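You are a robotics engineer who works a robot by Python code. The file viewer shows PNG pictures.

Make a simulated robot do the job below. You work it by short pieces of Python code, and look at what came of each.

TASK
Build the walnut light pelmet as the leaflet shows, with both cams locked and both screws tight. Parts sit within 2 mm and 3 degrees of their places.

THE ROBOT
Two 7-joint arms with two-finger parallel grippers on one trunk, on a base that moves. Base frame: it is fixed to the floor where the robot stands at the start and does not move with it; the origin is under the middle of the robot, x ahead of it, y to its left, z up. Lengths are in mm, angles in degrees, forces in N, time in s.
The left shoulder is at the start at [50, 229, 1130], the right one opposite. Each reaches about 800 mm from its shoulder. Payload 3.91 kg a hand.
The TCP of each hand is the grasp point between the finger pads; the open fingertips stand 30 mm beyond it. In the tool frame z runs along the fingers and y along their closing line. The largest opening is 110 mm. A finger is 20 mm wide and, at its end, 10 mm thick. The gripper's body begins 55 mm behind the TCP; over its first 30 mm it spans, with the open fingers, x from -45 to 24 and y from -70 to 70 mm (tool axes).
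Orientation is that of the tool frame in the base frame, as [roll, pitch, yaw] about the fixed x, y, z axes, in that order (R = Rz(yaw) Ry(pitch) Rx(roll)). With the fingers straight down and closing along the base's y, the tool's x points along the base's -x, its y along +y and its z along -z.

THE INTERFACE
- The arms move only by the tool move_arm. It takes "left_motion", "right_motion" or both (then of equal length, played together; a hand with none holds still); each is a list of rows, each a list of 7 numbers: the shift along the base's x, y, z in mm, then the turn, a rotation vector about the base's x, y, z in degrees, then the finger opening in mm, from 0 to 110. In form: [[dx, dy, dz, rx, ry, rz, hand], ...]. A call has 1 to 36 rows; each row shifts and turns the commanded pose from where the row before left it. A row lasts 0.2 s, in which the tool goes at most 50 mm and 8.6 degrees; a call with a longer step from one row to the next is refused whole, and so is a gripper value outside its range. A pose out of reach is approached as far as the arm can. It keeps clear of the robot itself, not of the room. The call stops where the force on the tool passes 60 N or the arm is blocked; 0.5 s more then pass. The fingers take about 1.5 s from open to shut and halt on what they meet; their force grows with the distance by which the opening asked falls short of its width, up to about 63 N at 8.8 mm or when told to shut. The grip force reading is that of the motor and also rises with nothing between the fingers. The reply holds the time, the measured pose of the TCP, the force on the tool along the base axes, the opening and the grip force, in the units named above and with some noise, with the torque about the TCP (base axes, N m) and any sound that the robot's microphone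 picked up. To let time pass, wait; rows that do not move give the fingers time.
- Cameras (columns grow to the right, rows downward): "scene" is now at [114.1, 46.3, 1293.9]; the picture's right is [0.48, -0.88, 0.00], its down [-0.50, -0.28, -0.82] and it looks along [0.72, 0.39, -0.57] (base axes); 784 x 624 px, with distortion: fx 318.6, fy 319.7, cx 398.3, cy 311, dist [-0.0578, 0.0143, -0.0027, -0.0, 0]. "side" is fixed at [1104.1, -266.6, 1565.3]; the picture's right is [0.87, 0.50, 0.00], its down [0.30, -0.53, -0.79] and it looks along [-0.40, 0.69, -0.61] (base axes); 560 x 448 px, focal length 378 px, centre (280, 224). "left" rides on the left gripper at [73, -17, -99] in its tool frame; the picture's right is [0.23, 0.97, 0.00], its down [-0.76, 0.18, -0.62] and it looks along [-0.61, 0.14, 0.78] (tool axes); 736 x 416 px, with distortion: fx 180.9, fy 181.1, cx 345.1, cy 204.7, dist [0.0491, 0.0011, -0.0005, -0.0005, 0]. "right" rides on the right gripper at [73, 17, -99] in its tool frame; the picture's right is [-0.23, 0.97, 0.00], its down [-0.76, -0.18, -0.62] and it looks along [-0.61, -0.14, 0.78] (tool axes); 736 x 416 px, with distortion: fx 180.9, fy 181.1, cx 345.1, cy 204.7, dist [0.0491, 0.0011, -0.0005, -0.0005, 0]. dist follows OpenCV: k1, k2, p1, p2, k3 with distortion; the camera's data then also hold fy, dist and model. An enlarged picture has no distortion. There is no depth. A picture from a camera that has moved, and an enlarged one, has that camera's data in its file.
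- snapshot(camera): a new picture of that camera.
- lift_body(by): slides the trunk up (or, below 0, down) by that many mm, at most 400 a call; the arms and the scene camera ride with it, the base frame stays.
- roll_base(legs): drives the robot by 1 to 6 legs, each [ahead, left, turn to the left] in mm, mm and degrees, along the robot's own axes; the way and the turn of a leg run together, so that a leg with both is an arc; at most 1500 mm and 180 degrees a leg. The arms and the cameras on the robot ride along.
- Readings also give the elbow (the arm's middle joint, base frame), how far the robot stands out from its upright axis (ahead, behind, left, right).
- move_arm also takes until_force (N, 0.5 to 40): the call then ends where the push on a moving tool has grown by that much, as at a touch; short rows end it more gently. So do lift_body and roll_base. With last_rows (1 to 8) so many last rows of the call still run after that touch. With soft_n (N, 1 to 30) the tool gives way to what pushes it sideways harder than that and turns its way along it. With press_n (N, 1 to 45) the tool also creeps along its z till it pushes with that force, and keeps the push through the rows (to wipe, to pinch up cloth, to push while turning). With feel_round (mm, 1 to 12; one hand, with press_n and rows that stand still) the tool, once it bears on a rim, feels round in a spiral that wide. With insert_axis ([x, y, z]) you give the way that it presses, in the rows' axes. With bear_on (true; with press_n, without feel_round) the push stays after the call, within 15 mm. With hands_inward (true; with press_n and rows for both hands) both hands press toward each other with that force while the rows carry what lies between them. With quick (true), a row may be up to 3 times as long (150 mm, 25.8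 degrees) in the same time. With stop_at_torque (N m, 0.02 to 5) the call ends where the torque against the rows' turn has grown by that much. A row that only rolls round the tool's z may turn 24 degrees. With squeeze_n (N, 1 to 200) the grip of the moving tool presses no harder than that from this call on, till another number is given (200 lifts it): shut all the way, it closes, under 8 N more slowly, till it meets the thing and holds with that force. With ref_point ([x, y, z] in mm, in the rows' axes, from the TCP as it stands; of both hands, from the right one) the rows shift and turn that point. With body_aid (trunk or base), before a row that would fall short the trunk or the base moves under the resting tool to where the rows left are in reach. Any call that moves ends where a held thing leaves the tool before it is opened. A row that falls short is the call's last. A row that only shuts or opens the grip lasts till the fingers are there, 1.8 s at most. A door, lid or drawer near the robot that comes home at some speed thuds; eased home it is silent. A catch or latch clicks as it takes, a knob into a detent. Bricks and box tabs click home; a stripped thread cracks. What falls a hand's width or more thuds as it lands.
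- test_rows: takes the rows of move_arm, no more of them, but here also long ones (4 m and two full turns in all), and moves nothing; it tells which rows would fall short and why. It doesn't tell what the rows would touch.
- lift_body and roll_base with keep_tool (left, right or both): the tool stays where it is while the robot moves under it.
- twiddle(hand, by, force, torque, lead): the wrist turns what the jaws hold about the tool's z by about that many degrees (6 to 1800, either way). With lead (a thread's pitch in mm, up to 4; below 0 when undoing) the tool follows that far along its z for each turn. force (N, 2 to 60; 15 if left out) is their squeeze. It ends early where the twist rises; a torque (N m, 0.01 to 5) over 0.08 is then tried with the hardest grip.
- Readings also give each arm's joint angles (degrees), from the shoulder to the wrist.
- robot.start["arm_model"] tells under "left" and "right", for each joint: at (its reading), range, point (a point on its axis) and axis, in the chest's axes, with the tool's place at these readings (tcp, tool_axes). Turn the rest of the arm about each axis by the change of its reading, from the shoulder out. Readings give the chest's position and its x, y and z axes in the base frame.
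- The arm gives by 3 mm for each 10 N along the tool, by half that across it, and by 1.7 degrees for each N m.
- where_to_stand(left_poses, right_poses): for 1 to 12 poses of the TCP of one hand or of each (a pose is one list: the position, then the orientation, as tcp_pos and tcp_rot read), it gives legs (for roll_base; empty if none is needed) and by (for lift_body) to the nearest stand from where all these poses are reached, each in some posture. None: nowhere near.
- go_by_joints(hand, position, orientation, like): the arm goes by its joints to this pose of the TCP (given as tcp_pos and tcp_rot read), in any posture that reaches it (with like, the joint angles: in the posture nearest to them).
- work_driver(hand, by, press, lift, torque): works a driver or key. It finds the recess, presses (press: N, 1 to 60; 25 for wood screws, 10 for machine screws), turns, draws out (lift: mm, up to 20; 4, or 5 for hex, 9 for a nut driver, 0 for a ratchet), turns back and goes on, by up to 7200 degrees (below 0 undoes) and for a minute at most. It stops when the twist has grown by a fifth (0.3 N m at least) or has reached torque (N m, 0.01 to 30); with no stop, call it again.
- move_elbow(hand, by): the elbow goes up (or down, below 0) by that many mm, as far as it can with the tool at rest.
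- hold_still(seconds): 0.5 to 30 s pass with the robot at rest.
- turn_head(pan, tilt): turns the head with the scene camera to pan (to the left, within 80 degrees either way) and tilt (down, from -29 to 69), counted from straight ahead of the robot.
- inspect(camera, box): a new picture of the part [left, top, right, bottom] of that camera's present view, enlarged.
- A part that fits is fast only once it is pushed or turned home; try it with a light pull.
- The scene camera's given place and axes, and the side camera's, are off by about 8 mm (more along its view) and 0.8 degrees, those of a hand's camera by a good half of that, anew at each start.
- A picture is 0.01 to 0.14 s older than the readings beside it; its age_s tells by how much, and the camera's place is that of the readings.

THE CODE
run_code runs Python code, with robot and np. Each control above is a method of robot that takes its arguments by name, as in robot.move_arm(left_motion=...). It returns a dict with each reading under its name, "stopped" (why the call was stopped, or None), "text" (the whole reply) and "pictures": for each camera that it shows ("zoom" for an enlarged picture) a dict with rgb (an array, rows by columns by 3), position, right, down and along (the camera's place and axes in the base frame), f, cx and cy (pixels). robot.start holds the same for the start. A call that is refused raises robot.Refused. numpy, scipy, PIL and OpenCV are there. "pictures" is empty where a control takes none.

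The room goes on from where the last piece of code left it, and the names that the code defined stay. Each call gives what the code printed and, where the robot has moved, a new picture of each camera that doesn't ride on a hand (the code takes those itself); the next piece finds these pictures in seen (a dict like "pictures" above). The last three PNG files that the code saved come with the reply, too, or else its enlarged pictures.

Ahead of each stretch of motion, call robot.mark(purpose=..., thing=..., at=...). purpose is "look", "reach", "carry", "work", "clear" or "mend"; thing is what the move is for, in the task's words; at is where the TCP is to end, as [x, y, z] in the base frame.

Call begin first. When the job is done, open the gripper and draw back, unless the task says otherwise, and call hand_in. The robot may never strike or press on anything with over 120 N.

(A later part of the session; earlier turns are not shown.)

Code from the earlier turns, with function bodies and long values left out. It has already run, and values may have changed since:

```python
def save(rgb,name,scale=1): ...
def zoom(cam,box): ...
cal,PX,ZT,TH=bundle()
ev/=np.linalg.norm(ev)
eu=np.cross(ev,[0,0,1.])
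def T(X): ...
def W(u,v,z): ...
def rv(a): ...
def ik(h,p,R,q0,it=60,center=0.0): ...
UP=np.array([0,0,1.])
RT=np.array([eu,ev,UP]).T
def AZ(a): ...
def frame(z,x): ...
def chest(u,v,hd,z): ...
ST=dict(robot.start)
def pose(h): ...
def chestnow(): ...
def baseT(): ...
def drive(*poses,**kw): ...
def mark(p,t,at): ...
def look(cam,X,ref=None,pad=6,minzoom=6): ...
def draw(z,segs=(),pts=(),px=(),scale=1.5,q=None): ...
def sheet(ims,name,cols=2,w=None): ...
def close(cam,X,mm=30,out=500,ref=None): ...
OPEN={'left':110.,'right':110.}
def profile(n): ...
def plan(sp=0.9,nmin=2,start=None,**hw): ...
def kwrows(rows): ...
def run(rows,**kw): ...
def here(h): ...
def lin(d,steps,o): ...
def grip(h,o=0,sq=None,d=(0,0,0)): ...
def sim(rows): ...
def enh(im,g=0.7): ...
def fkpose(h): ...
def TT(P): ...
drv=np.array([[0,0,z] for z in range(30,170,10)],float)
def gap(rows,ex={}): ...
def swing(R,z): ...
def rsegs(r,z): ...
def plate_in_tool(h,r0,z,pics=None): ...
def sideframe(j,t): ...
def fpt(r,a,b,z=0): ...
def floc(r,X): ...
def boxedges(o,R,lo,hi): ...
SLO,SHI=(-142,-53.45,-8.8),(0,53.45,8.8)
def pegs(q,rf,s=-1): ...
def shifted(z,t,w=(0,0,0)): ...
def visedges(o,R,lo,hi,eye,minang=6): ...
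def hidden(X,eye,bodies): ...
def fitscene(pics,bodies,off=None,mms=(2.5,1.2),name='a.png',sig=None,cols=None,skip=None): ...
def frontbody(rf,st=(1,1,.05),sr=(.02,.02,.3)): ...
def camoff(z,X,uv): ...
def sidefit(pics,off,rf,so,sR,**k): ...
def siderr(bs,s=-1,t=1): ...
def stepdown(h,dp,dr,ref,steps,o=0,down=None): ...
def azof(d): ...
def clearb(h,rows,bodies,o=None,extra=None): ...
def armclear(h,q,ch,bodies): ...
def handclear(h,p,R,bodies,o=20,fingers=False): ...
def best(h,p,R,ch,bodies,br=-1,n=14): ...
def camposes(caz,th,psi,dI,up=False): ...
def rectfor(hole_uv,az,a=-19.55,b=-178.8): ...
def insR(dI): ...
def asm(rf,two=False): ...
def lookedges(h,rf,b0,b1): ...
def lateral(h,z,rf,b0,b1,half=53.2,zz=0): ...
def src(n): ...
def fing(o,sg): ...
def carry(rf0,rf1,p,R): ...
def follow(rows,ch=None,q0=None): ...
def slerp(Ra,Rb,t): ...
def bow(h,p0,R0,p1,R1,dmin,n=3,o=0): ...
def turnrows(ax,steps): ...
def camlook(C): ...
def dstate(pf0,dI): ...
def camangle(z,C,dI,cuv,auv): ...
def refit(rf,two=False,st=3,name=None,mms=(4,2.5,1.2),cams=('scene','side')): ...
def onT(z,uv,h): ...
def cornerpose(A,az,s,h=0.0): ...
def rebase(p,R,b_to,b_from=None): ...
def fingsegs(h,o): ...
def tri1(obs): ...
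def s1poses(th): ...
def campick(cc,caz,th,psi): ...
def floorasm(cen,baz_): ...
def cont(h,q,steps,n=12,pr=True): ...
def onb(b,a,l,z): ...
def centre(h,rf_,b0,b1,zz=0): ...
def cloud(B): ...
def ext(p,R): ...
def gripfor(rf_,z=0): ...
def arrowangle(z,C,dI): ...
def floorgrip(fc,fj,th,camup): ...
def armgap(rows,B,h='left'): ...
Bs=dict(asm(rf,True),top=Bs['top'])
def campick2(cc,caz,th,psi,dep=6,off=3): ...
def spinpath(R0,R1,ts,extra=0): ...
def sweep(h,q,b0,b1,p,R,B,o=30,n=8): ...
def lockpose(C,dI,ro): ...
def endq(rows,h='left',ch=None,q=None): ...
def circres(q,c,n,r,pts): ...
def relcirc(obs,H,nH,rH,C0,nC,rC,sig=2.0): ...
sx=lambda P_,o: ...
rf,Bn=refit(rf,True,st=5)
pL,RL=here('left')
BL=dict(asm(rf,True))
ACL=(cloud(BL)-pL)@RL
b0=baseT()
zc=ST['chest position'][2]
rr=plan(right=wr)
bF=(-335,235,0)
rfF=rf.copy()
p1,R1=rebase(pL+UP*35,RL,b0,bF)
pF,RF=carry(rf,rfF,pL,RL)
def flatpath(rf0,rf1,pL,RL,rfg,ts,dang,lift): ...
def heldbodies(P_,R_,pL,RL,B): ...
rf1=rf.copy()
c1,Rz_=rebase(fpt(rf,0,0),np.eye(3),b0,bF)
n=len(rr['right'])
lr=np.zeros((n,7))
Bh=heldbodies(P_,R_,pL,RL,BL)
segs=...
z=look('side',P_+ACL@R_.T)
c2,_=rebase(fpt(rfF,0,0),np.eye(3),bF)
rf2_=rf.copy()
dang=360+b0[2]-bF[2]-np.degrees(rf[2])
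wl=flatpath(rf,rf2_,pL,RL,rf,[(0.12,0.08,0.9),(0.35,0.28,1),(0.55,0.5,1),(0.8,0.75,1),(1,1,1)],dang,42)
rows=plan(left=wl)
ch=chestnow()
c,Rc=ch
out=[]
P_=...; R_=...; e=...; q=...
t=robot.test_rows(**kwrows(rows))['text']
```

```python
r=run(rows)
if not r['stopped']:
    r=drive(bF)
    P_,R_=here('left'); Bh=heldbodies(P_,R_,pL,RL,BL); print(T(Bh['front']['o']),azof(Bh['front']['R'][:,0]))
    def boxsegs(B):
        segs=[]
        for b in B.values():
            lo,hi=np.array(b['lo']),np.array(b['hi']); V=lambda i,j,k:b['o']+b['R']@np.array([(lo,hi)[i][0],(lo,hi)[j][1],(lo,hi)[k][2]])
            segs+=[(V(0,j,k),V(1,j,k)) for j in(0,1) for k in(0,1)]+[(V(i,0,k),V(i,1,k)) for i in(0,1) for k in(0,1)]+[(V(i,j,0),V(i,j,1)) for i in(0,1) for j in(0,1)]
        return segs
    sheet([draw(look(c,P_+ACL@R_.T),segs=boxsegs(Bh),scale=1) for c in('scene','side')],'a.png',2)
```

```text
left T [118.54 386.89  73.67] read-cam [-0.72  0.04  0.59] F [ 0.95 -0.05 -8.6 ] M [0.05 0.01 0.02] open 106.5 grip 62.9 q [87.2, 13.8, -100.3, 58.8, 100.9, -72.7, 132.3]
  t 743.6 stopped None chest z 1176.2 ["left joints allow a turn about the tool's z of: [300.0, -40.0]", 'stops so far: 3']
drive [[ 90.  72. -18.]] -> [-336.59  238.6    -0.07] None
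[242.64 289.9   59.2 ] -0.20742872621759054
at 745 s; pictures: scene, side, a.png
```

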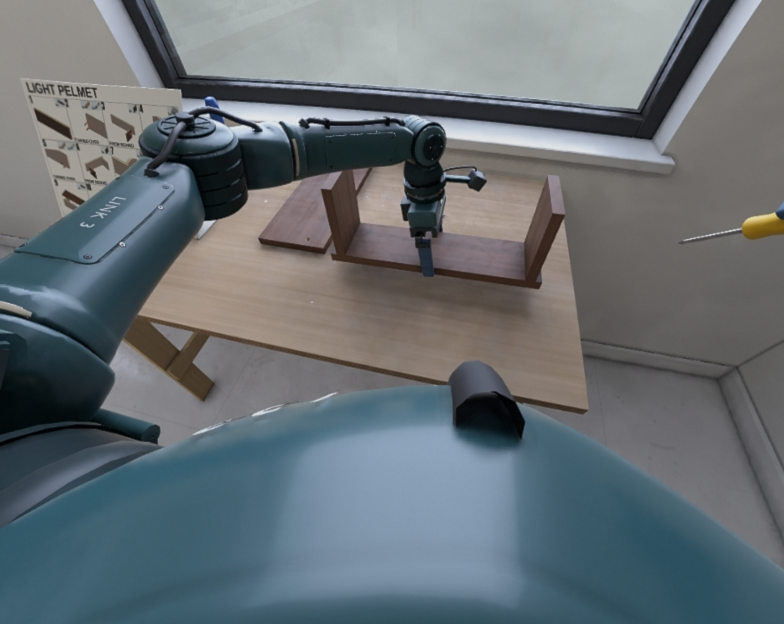

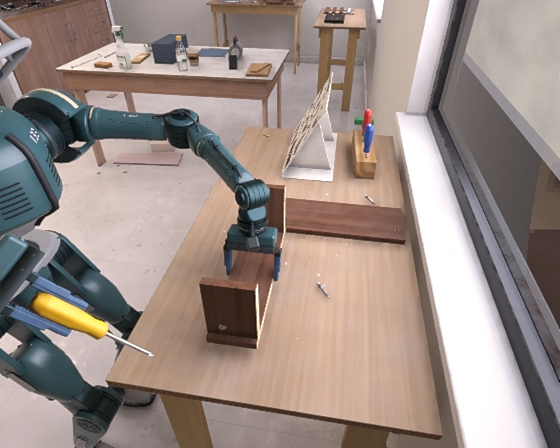

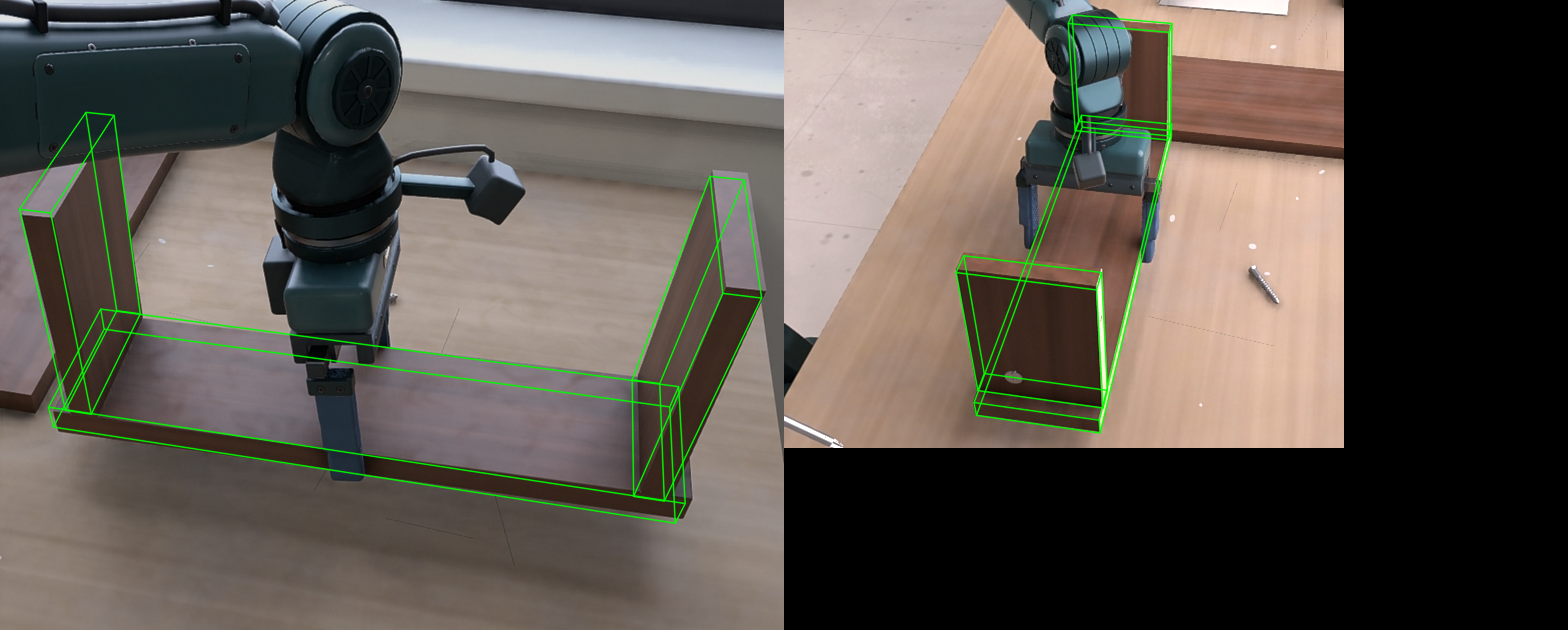

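```python
r=run({'left':lin(-UP,[8,14,9],0)})
r=run({'left':lin(-UP,[3,3,3,3,2,2,2,2],0)},until_force=8)
rf=rfF.copy(); rf,Bn=refit(rf,True,st=6,name='a.png',mms=(7,4,2,1.2))
```

```text
left T [242.96 296.85  43.11] read-cam [-2.08 -0.36 -0.06] F [ 0.17 -0.39 -8.7 ] M [ 0.11  0.   -0.01] open 106.5 grip 62.6 q [83.9, 13.3, -100.6, 57.3, 99.1, -70.0, 132.0]
  t 746.3 stopped None chest z 1175.5 ["left joints allow a turn about the tool's z of: [300.0, -40.0]", 'stops so far: 3']
  left T [242.96 295.49  31.85] read-cam [-1.11  0.2  -0.59] F [-0.95  0.58 -6.3 ] M [ 0.17 -0.06  0.  ] open 106.5 grip 62.4 q [82.7, 12.6, -100.6, 56.2, 98.1, -69.4, 131.8]
  t 748.2 stopped stopped in row 7 (left hand): the force on the tool changed by as much as was asked; the commanded pose now lies on the row's line, as far along as the tool got chest z 1175.5 ["left joints allow a turn about the tool's z of: [300.0, -40.0]", 'stops so far: 3', "stopped in row 7 (left hand): the force on the tool changed by as much as was asked; the commanded pose now lies on the row's line, as far along as the tool got"]
edges 45 rms mm 0.7795120048510423
  front moved [-1.23 -1.71 -0.01  0.15  0.14  0.07] +- [0.29 0.33 0.1  0.07 0.11 0.05]
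  side moved [-1.35 -1.55 -0.33  0.05  0.12 -0.06] +- [0.31 0.33 0.18 0.06 0.09 0.09]
  side2 moved [-2.03 -1.85  0.04  0.09  0.23  0.75] +- [0.48 0.38 0.22 0.09 0.11 0.12]
  cams [[-0.2, 0.3, -0.0], [0.0, -0.0, 0.2]]
rf [241.77 288.29] 0.07037202293711911
at 748 s; pictures: scene, side, a.png
```

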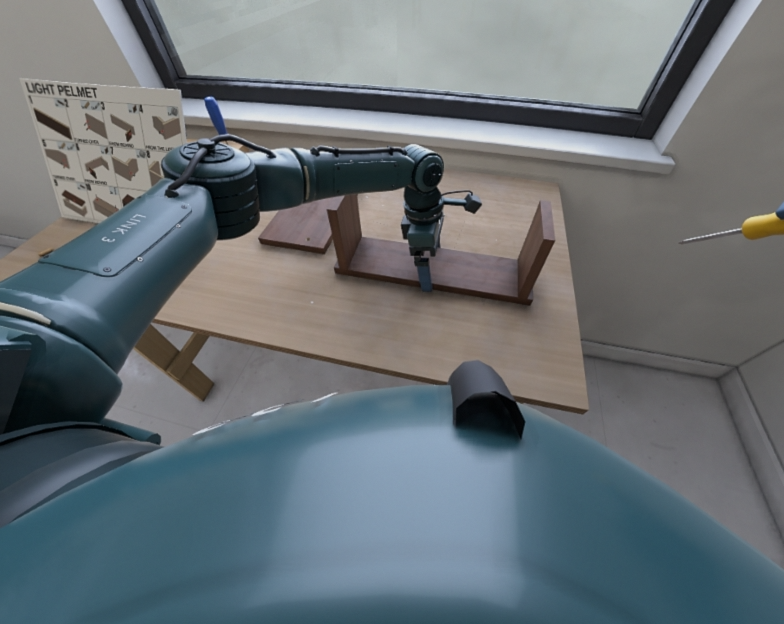

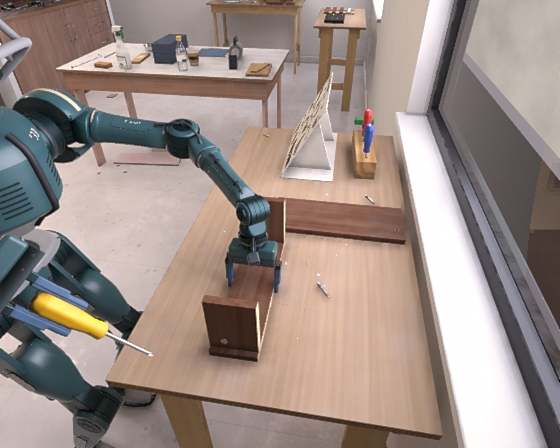

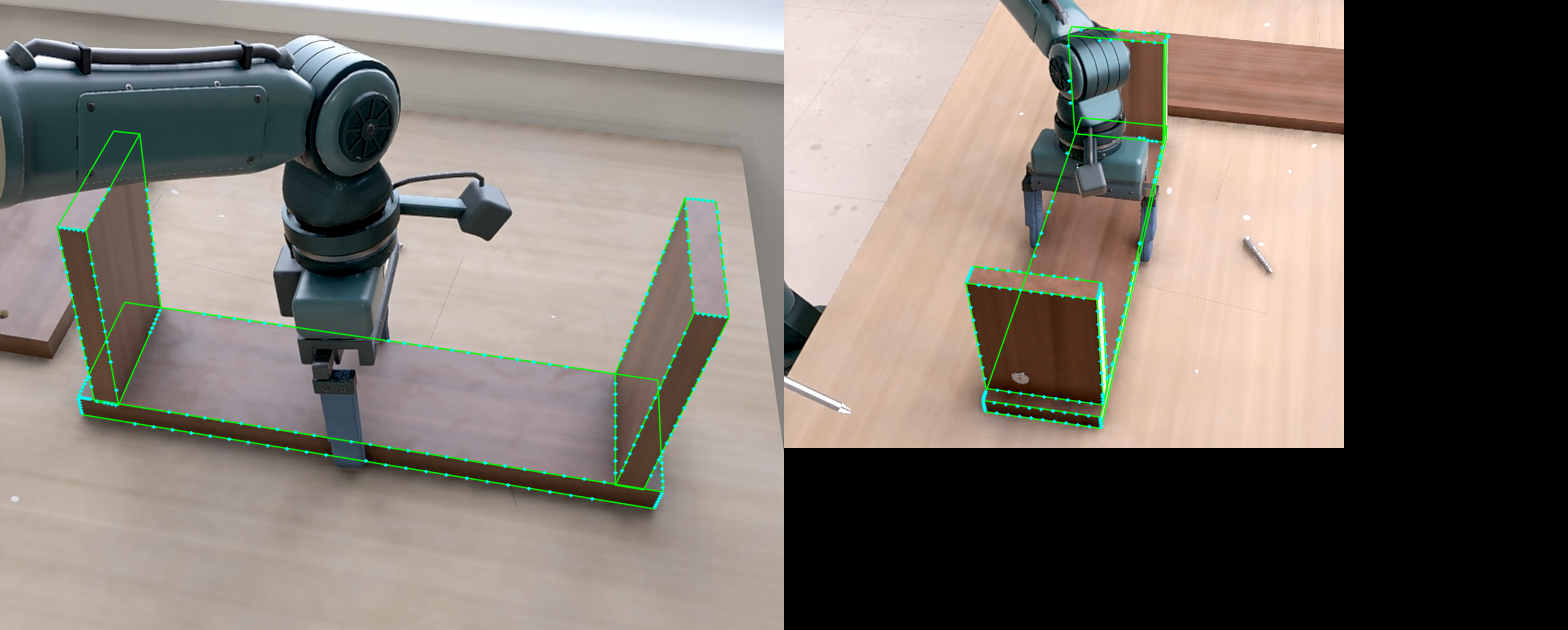

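```python
Bs=dict(asm(rf,True),top=Bs['top']); p,R=here('left'); zc=ST['chest position'][2]; b=(*baseT(),zc)
ea=AZ(np.degrees(rf[2])); eb=np.cross(UP,ea); piv=fpt(rf,-52.9,0,-TH)
print(SLO,SHI)
for ga,tl in[(0,0),(15,0),(15,-15),(0,-15)]:
    Rt=rv(eb*-tl)@frame(-UP,-ea); pt=fpt(rf,ga,178.8,142.4-22)
    print(ga,tl,RT.T@Rt[:,2],T(pt))
    st=[(b,p,R),(b,p+UP*170,slerp(R,Rt,0.4)),(b,pt+UP*70,Rt),(b,pt,Rt)]+[(b,piv+rv(-eb*th)@(pt-piv),rv(-eb*th)@Rt) for th in(30,60,90)]
    q=cont('left',ST['left_joint angles'],st); print('  end',T(st[-1][1]),[round(handclear('left',s[1],s[2],{'t':Bs['top']},18)) for s in st[3:]])
```

```text
(-142, -53.45, -8.8) (0, 53.45, 8.8)
0 0 [ 0.  0. -1.] [241.55 467.09 137.97]
   [ 98.  11. -94.  55. 104. -90.  98.] e0.0 el [ 19. 508. 377.]
   [100.  33. -95.  67.  97. -93.  34.] e0.0 el [-18. 618. 379.]
   [ 93.  33. -97.  68.  95. -86.  35.] e0.0 el [-16. 621. 348.]
   [  95.   56. -101.  116.   62.  -69.   67.] e0.0 el [-97. 714. 348.]
   [  78.   66. -109.  139.    0.  -72.   98.] e0.0 el [-147.  743.  299.]
   [  54.   57. -121.  125.  -58.  -91.  120.] e0.0 el [-143.  718.  218.]
  end [ 50.68 466.86  52.9 ] [175, 171, 77, 29]
15 0 [ 0.  0. -1.] [256.55 467.11 137.97]
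   [ 98.  11. -94.  55. 104. -90.  98.] e0.0 el [ 19. 508. 377.]
   [ 99.  30. -95.  61.  97. -93.  31.] e0.0 el [-10. 604. 378.]
   [ 93.  30. -97.  62.  95. -86.  32.] e0.0 el [ -9. 607. 347.]
   [  96.   55. -101.  113.   64.  -69.   65.] e0.0 el [-91. 709. 352.]
   [  81.   66. -109.  139.    4.  -72.   96.] e0.0 el [-146.  743.  305.]
   [  56.   58. -121.  128.  -57.  -91.  119.] e0.0 el [-145.  722.  226.]
  end [ 50.68 466.86  67.9 ] [175, 179, 87, 37]
15 -15 [-0.26 -0.   -0.97] [256.55 467.11 137.97]
   [ 96.   9. -93.  47. 108. -94.  93.] e0.0 el [ 22. 495. 369.]
   [  97.   17.  -95.   35.  101. -108.   19.] e0.0 el [ 14. 539. 370.]
   [  91.   18.  -96.   37.  100. -101.   19.] e0.0 el [ 15. 544. 336.]
   [ 96.  50. -97. 102.  81. -77.  54.] e0.0 el [-71. 691. 354.]
   [  87.   65. -104.  136.   31.  -70.   85.] e0.0 el [-139.  741.  322.]
   [  60.   63. -118.  136.  -39.  -82.  112.] e0.0 el [-155.  736.  249.]
  end [ 50.68 466.86  67.9 ] [167, 200, 122, 57]
0 -15 [-0.26 -0.   -0.97] [241.55 467.09 137.97]
   [ 96.   9. -93.  47. 108. -94.  93.] e0.0 el [ 22. 495. 369.]
   [  97.   22.  -95.   45.  102. -107.   24.] e0.0 el [  7. 565. 371.]
   [  91.   23.  -96.   46.  101. -100.   24.] e0.0 el [  8. 568. 338.]
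   [ 95.  51. -97. 105.  80. -77.  56.] e0.0 el [-77. 697. 349.]
   [  84.   66. -104.  137.   28.  -70.   87.] e0.0 el [-141.  742.  315.]
   [  58.   62. -117.  133.  -41.  -82.  113.] e0.0 el [-154.  733.  241.]
  end [ 50.68 466.86  52.9 ] [167, 193, 112, 45]
at 748 s; pictures: none, as the robot has not moved
```

```python
Rt=rv(eb*8)@frame(-UP,-ea); pt=fpt(rf,5,178.8,142.4-18); print(RT.T@Rt[:,2])
OPEN['left']=110
wl=[(p+UP*45,R,110),(p+UP*150+ev*15,slerp(R,Rt,0.45),110),(pt+UP*95-ev*50,slerp(R,Rt,0.85),60),(pt+UP*75,Rt,50),(pt+UP*25,Rt,50),(pt,Rt,50)]
rows=plan(left=wl); OPEN['left']=0; clearb('left',rows,Bs); armgap(rows,Bs); print(np.round(rows['left'][:,6]))
def arc(p0,R0,c,ax,angs,o=0):
    out=[]; P_=p0
    for a in angs:
        Pn=c+rv(ax*a)@(P_-c); out.append(np.r_[Pn-P_,ax*a,o]); P_=Pn
    return np.array(out)
print(robot.test_rows(**kwrows({'left':np.vstack([rows['left'],arc(pt,Rt,piv,-eb,[7.5]*12)])}))['text'], len(rows['left']))
```

```text
[-0.14 -0.   -0.99]
f0 f15 f43 f62 f80 f98 s95 s82 s69 s56 s43 s39 s41 s34 s19 s16 s16 s16
arm [65, 81, 100, 113, 126, 138, 150, 160, 168, 176, 184, 193, 197, 194, 178, 151, 134, 128]
[110. 110. 110. 110. 110. 110. 110. 109.  99.  89.  79.  69.  60.  54.  50.  50.  50.  50.]
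every row is in reach 18
at 748 s; pictures: scene, side
```

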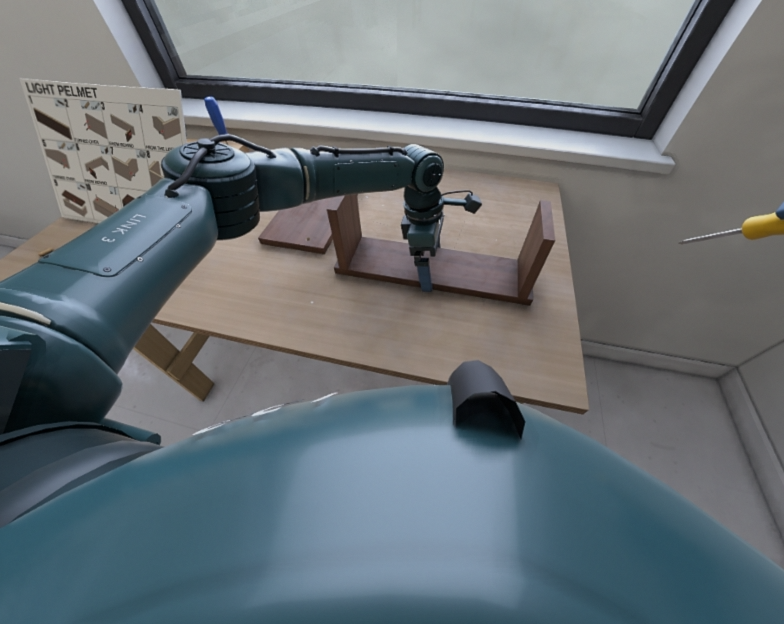

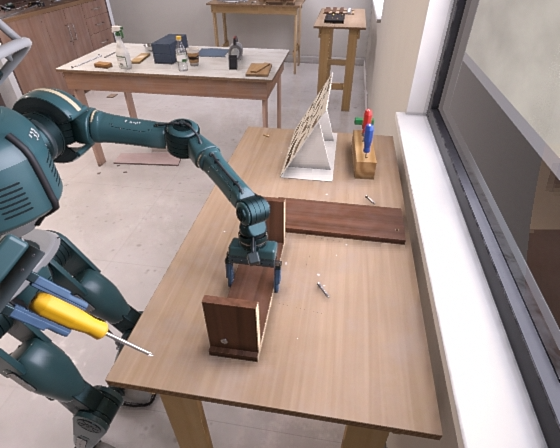

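```python
mark('clear','front board',p+UP*45)
r=grip('left',110,d=(0,0,-1.5))
if r['left_opening']>109:
    p,R=here('left'); wl[0]=(p+UP*45,R,110); wl[1]=(p+UP*150+ev*15,slerp(R,Rt,0.45),110)
    rows=plan(left=wl); rows['left'][:7,6]=110
    mark('reach','second end piece',pt); r=run(rows)
    X=fpt(rf,0,178.8,130); zs=[close(c,X,70,600) for c in('scene','side','left')]
    sheet([draw(z,segs=boxsegs({'s':Bs['side2']})+fingsegs('left',50),scale=1) for z in zs],'a.png',3)
```

```text
left T [242.26 295.99  30.84] read-cam [-0.28 -1.32  0.62] F [ 0.82 -0.1   1.1 ] M [ 0.02 -0.02 -0.01] open 109.9 grip 0.0 q [82.4, 12.8, -100.4, 56.3, 98.1, -69.0, 131.5]
  t 748.9 stopped None chest z 1175.0 ["left joints allow a turn about the tool's z of: [300.0, -40.0]", 'stops so far: 3']
  left T [245.66 467.76 140.56] read-cam [-0.05 -0.88  1.89] F [ 0.63 -0.03 -0.4 ] M [-0.   -0.01  0.01] open 49.5 grip 0.0 q [92.1, 27.8, -95.5, 56.8, 97.7, -94.0, 28.7]
  t 752.8 stopped None chest z 1174.4 ["left joints allow a turn about the tool's z of: [200.0, -140.0]", 'stops so far: 3']
at 753 s; pictures: scene, side, a.png
```

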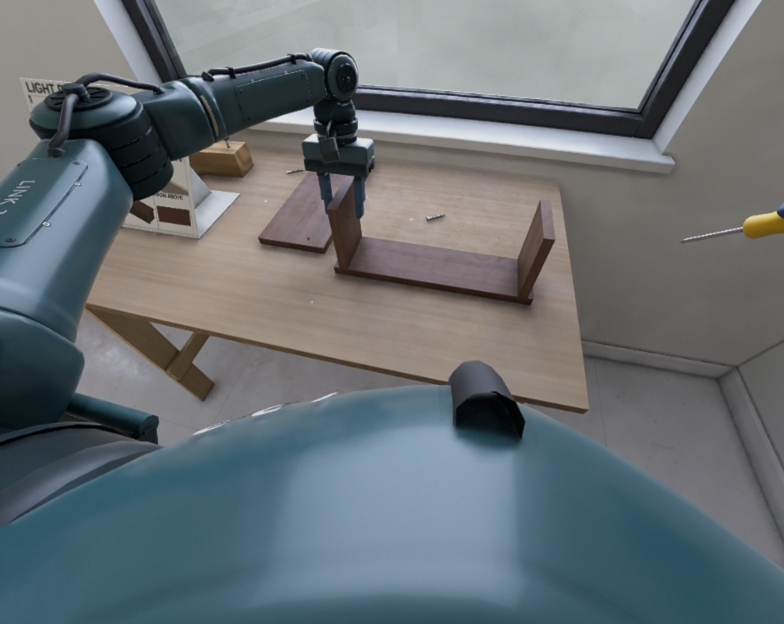

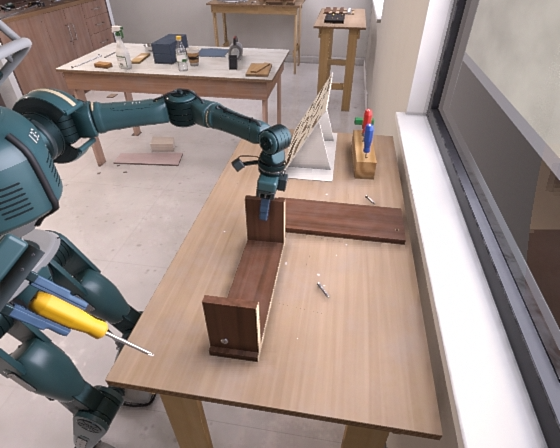

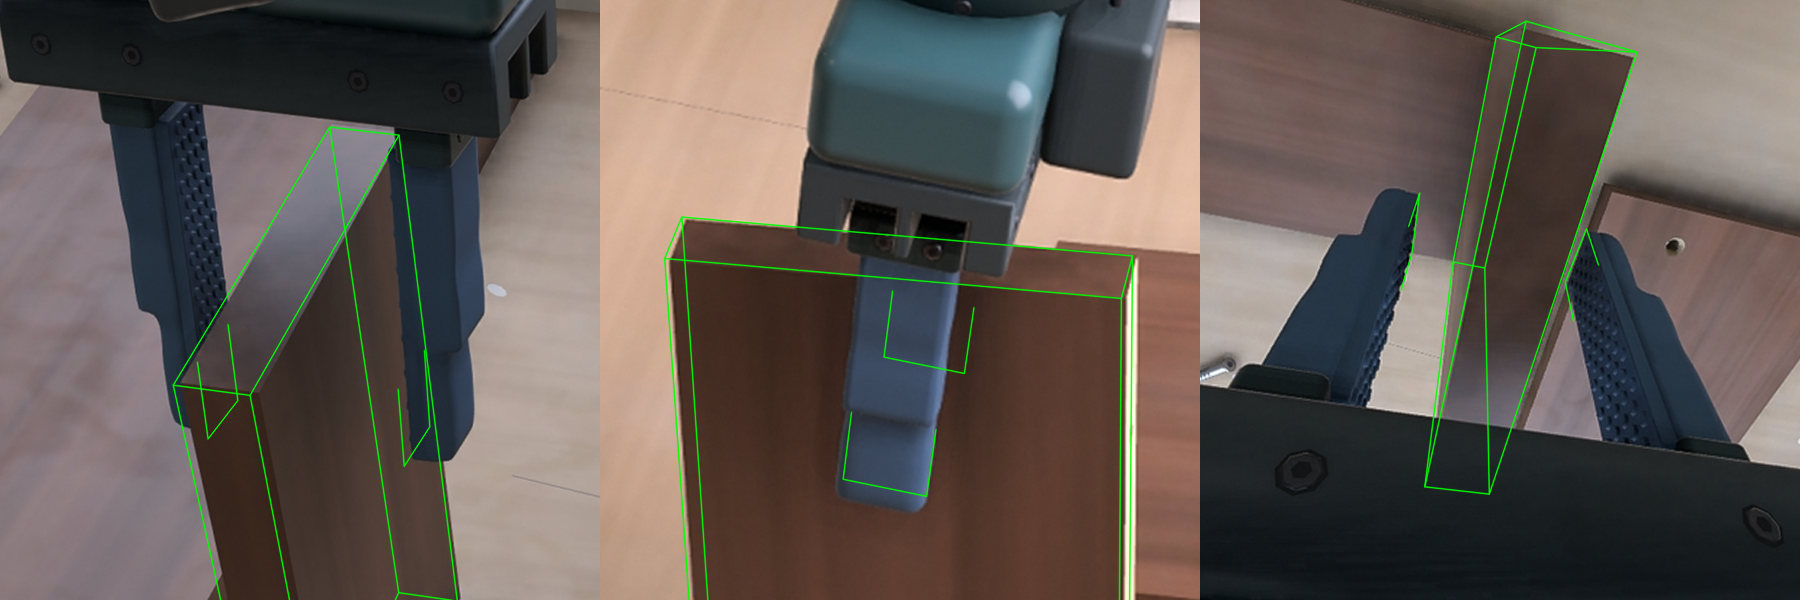

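```python
r=grip('left',0,sq=200)
p,R=here('left'); p=(p+fkpose('left')[0]+pose('left')[0])/3
if 15<r['left_opening']<20:
    mark('work','front board with both end pieces',piv+rv(-eb*90)@(p-piv))
    r=run({'left':arc(p,R,piv,-eb,[1.5,3.5,5]+[6]*11+[4.5,2.5,1])})
    p84=piv+rv(-eb*84)@(p-piv); print(T(p84))
    Bu={k:dict(b,o=piv+rv(-eb*84)@(b['o']-piv),R=rv(-eb*84)@b['R']) for k,b in asm(rf,True).items()}
    sheet([draw(look(c,cloud(Bu)),segs=boxsegs(Bu),scale=1) for c in('scene','side')],'a.png',2)
```

```text
left T [245.84 467.65 140.67] read-cam [-0.07 -0.94  1.98] F [-0.84  0.32 -0.6 ] M [-0.03 -0.01  0.18] open 17.4 grip 62.7 q [92.1, 27.8, -95.5, 56.7, 97.7, -94.0, 28.9]
  t 753.8 stopped None chest z 1174.4 ['left_mean force: [-0.14, 0.11, 0.07]', 'right_mean force: [-0.03, 0.02, -0.84]', "left joints allow a turn about the tool's z of: [200.0, -140.0]", 'stops so far: 3']
  left T [ 55.11 467.71  71.65] read-cam [-0.74 -2.06  0.81] F [ 1.98 -0.98 -1.8 ] M [-0.41 -0.11  0.08] open 17.4 grip 62.9 q [60.5, 63.5, -117.1, 136.6, -39.5, -82.6, 112.0]
  t 757.5 stopped None chest z 1172.1 ["left joints allow a turn about the tool's z of: [300.0, -70.0]", 'stops so far: 3']
[ 53.98 467.31  71.64]
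at 758 s; pictures: scene, side, a.png
```

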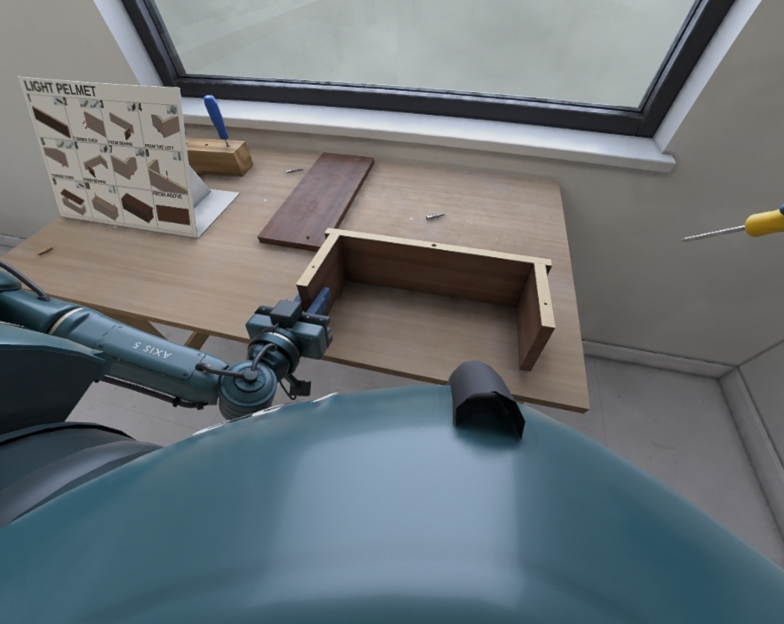

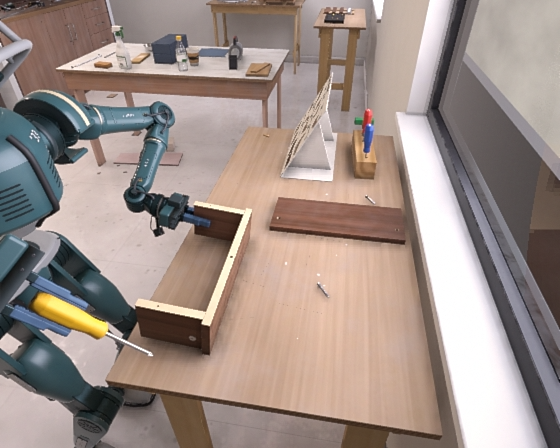

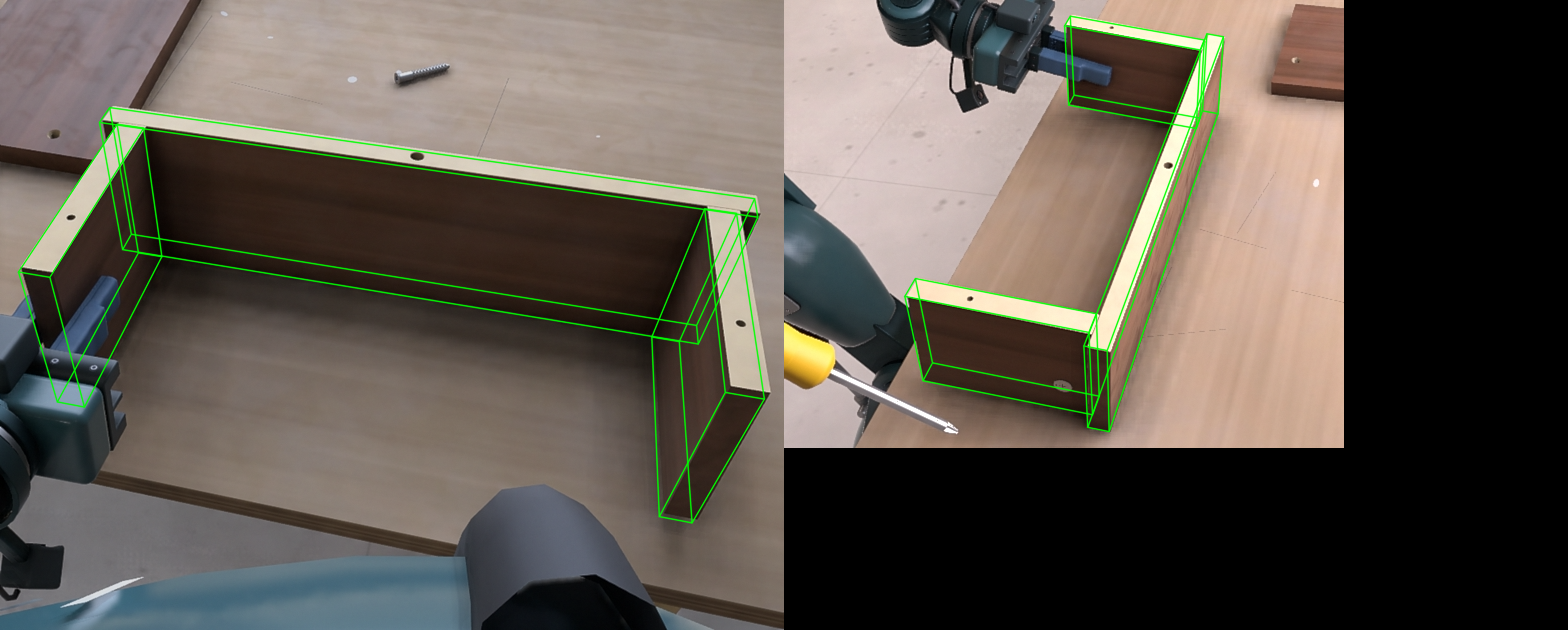

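```python
r=run({'left':arc(p84,R,piv,-eb,[1.2,1.4,1.3,1,0.7,0.5,0.4])},until_force=6)
mark('clear','second end piece',here('left')[0]-eu*75)
r=grip('left',46)
z1=zoom('scene',[50,165,130,229]); z2=zoom('scene',[112,165,200,235]); z3=zoom('scene',[130,135,200,200])
sheet([z1['rgb'],z2['rgb']],'a.png',2); save(z3['rgb'],'b.png')
```

```text
left T [ 47.04 467.53  55.38] read-cam [-0.26 -0.98  1.37] F [ 0.73 -2.54 -1.9 ] M [-0.33 -0.12  0.02] open 17.4 grip 62.9 q [55.1, 59.9, -119.3, 130.3, -51.3, -87.3, 117.2]
  t 759.2 stopped None chest z 1176.1 ["left joints allow a turn about the tool's z of: [300.0, -60.0]", 'stops so far: 3']
  left T [ 47.18 467.27  57.3 ] read-cam [-0.49 -0.68 -0.65] F [-0.1   0.57 -0.8 ] M [ 0.04  0.   -0.02] open 45.3 grip 0.0 q [55.2, 59.8, -119.3, 130.3, -51.1, -87.3, 116.6]
  t 760.0 stopped None chest z 1176.1 ['left_mean force: [0.62, -0.71, -0.56]', 'right_mean force: [0.25, -0.04, -0.72]', "left joints allow a turn about the tool's z of: [300.0, -60.0]", 'stops so far: 3']
at 760 s; pictures: scene, side, a.png, b.png
```

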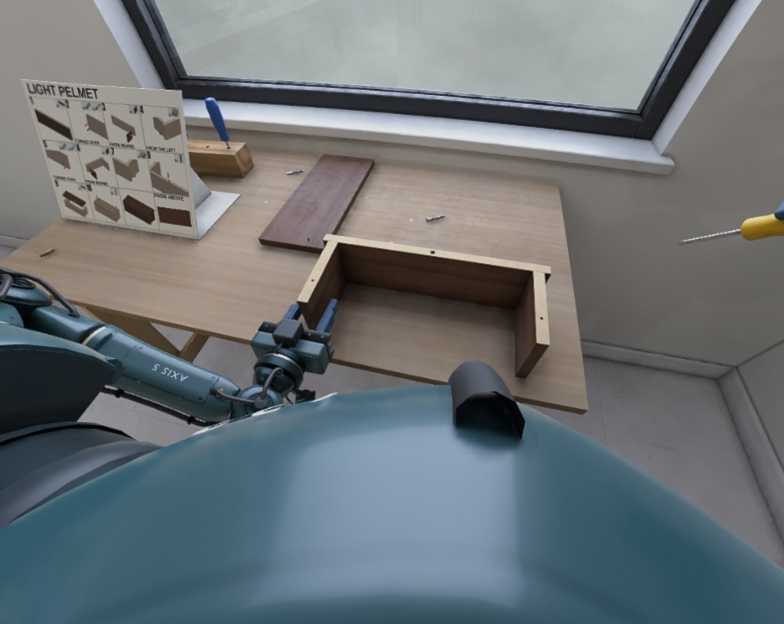

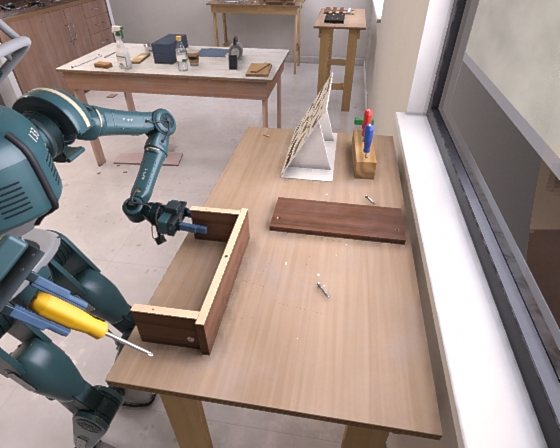

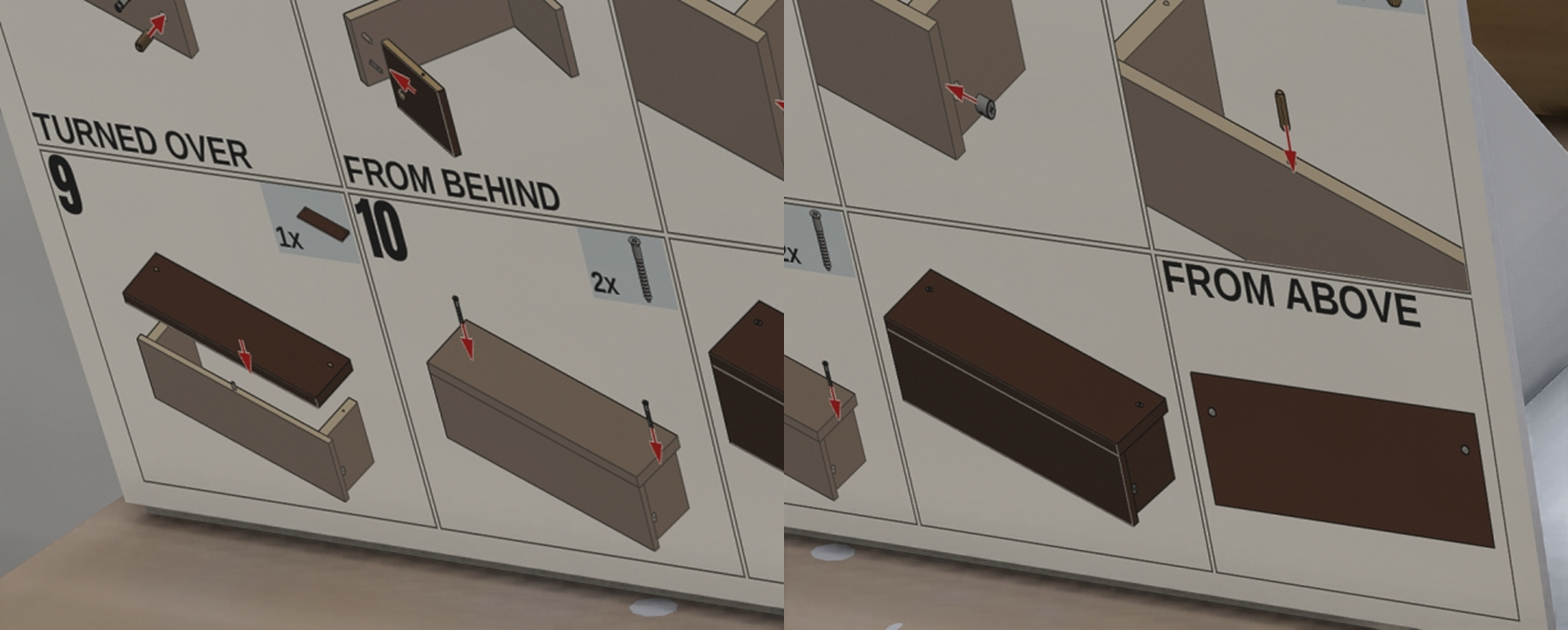

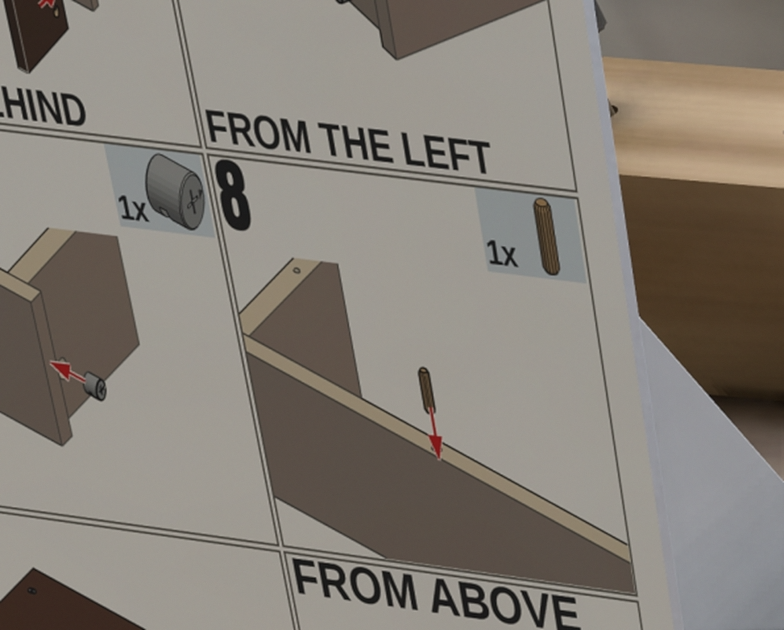

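```python
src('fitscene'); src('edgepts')
Bu={k:dict(b,o=piv+rv(-eb*90)@(b['o']-piv),R=rv(-eb*90)@b['R']) for k,b in asm(rf,True).items()}
HZ=105.9
Hn=[piv-ea*8.8+UP*HZ,piv-ea*115+eb*178.8+UP*HZ,piv-ea*115-eb*178.8+UP*HZ]
zs=[[close(c,X,16,400) for X in Hn] for c in('scene','side')]
zd=[close(c,W(106,1184,4),30,400) for c in('scene','side')]
sheet([enh(z['rgb']) for z in zs[0]+[zd[0]]+zs[1]+[zd[1]]],'a.png',4)
```

```text
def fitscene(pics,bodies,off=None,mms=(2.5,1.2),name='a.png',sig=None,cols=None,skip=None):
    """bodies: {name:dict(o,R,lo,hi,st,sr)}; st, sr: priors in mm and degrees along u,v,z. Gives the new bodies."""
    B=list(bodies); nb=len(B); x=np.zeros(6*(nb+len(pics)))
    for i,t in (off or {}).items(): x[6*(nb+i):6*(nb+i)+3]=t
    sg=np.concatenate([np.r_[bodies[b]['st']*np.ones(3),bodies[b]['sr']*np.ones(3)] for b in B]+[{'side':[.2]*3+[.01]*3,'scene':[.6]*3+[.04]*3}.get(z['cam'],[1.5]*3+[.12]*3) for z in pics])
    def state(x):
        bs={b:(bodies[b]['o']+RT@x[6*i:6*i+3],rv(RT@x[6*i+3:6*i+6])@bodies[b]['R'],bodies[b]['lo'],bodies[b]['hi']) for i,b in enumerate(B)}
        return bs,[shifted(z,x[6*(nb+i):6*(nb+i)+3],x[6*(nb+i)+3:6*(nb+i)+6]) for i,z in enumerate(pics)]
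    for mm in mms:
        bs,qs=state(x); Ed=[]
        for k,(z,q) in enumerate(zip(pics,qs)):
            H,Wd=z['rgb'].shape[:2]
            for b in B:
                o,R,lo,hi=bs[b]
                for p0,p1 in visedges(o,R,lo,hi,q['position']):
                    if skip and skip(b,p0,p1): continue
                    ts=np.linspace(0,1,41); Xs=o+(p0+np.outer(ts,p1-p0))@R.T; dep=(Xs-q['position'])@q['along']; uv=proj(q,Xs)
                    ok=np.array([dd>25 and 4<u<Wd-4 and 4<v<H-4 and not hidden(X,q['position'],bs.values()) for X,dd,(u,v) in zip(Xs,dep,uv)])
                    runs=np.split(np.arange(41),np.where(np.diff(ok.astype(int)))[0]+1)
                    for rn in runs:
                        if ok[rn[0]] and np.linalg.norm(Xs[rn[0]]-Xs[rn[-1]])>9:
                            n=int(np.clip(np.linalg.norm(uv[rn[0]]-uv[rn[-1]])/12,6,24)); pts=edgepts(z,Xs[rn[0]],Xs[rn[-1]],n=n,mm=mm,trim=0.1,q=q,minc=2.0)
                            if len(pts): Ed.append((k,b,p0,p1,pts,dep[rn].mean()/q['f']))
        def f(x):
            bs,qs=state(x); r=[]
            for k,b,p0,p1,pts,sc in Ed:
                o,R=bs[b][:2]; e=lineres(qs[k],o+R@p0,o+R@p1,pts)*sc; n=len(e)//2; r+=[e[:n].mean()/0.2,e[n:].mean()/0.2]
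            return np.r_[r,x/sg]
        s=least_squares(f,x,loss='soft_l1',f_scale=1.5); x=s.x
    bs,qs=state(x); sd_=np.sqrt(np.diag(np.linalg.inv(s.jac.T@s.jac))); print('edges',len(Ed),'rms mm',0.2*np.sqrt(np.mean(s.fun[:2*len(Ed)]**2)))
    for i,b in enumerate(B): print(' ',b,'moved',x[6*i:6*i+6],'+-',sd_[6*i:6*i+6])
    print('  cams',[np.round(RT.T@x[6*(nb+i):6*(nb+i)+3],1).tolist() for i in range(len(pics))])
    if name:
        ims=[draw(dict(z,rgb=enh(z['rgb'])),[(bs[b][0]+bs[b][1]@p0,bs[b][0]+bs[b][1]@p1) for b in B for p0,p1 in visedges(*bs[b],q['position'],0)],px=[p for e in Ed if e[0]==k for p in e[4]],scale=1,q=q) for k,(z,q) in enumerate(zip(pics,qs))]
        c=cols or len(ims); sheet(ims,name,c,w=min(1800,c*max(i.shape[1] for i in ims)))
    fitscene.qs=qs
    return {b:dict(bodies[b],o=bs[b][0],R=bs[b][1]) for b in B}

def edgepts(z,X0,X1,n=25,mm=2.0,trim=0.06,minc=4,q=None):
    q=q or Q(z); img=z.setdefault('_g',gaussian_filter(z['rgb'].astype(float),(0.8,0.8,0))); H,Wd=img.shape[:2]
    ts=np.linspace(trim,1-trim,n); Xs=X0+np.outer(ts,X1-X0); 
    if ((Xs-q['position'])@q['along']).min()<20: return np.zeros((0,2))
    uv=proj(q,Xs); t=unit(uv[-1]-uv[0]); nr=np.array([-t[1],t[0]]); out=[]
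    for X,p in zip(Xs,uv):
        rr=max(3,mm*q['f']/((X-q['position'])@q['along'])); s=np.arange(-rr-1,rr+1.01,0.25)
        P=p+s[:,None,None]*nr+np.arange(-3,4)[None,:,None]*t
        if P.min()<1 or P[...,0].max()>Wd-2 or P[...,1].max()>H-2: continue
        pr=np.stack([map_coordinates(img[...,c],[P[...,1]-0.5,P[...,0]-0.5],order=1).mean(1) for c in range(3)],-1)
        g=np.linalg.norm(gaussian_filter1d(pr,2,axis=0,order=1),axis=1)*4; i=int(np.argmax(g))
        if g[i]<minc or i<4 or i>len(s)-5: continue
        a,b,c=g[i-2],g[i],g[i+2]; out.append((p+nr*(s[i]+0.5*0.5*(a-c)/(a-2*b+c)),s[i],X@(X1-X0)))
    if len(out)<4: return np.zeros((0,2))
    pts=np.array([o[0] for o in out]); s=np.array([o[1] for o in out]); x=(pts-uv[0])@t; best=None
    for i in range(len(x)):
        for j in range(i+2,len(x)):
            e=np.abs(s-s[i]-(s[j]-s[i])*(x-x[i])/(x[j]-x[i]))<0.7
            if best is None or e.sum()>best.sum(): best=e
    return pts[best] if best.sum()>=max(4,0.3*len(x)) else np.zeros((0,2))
at 760 s; pictures: a.png
```

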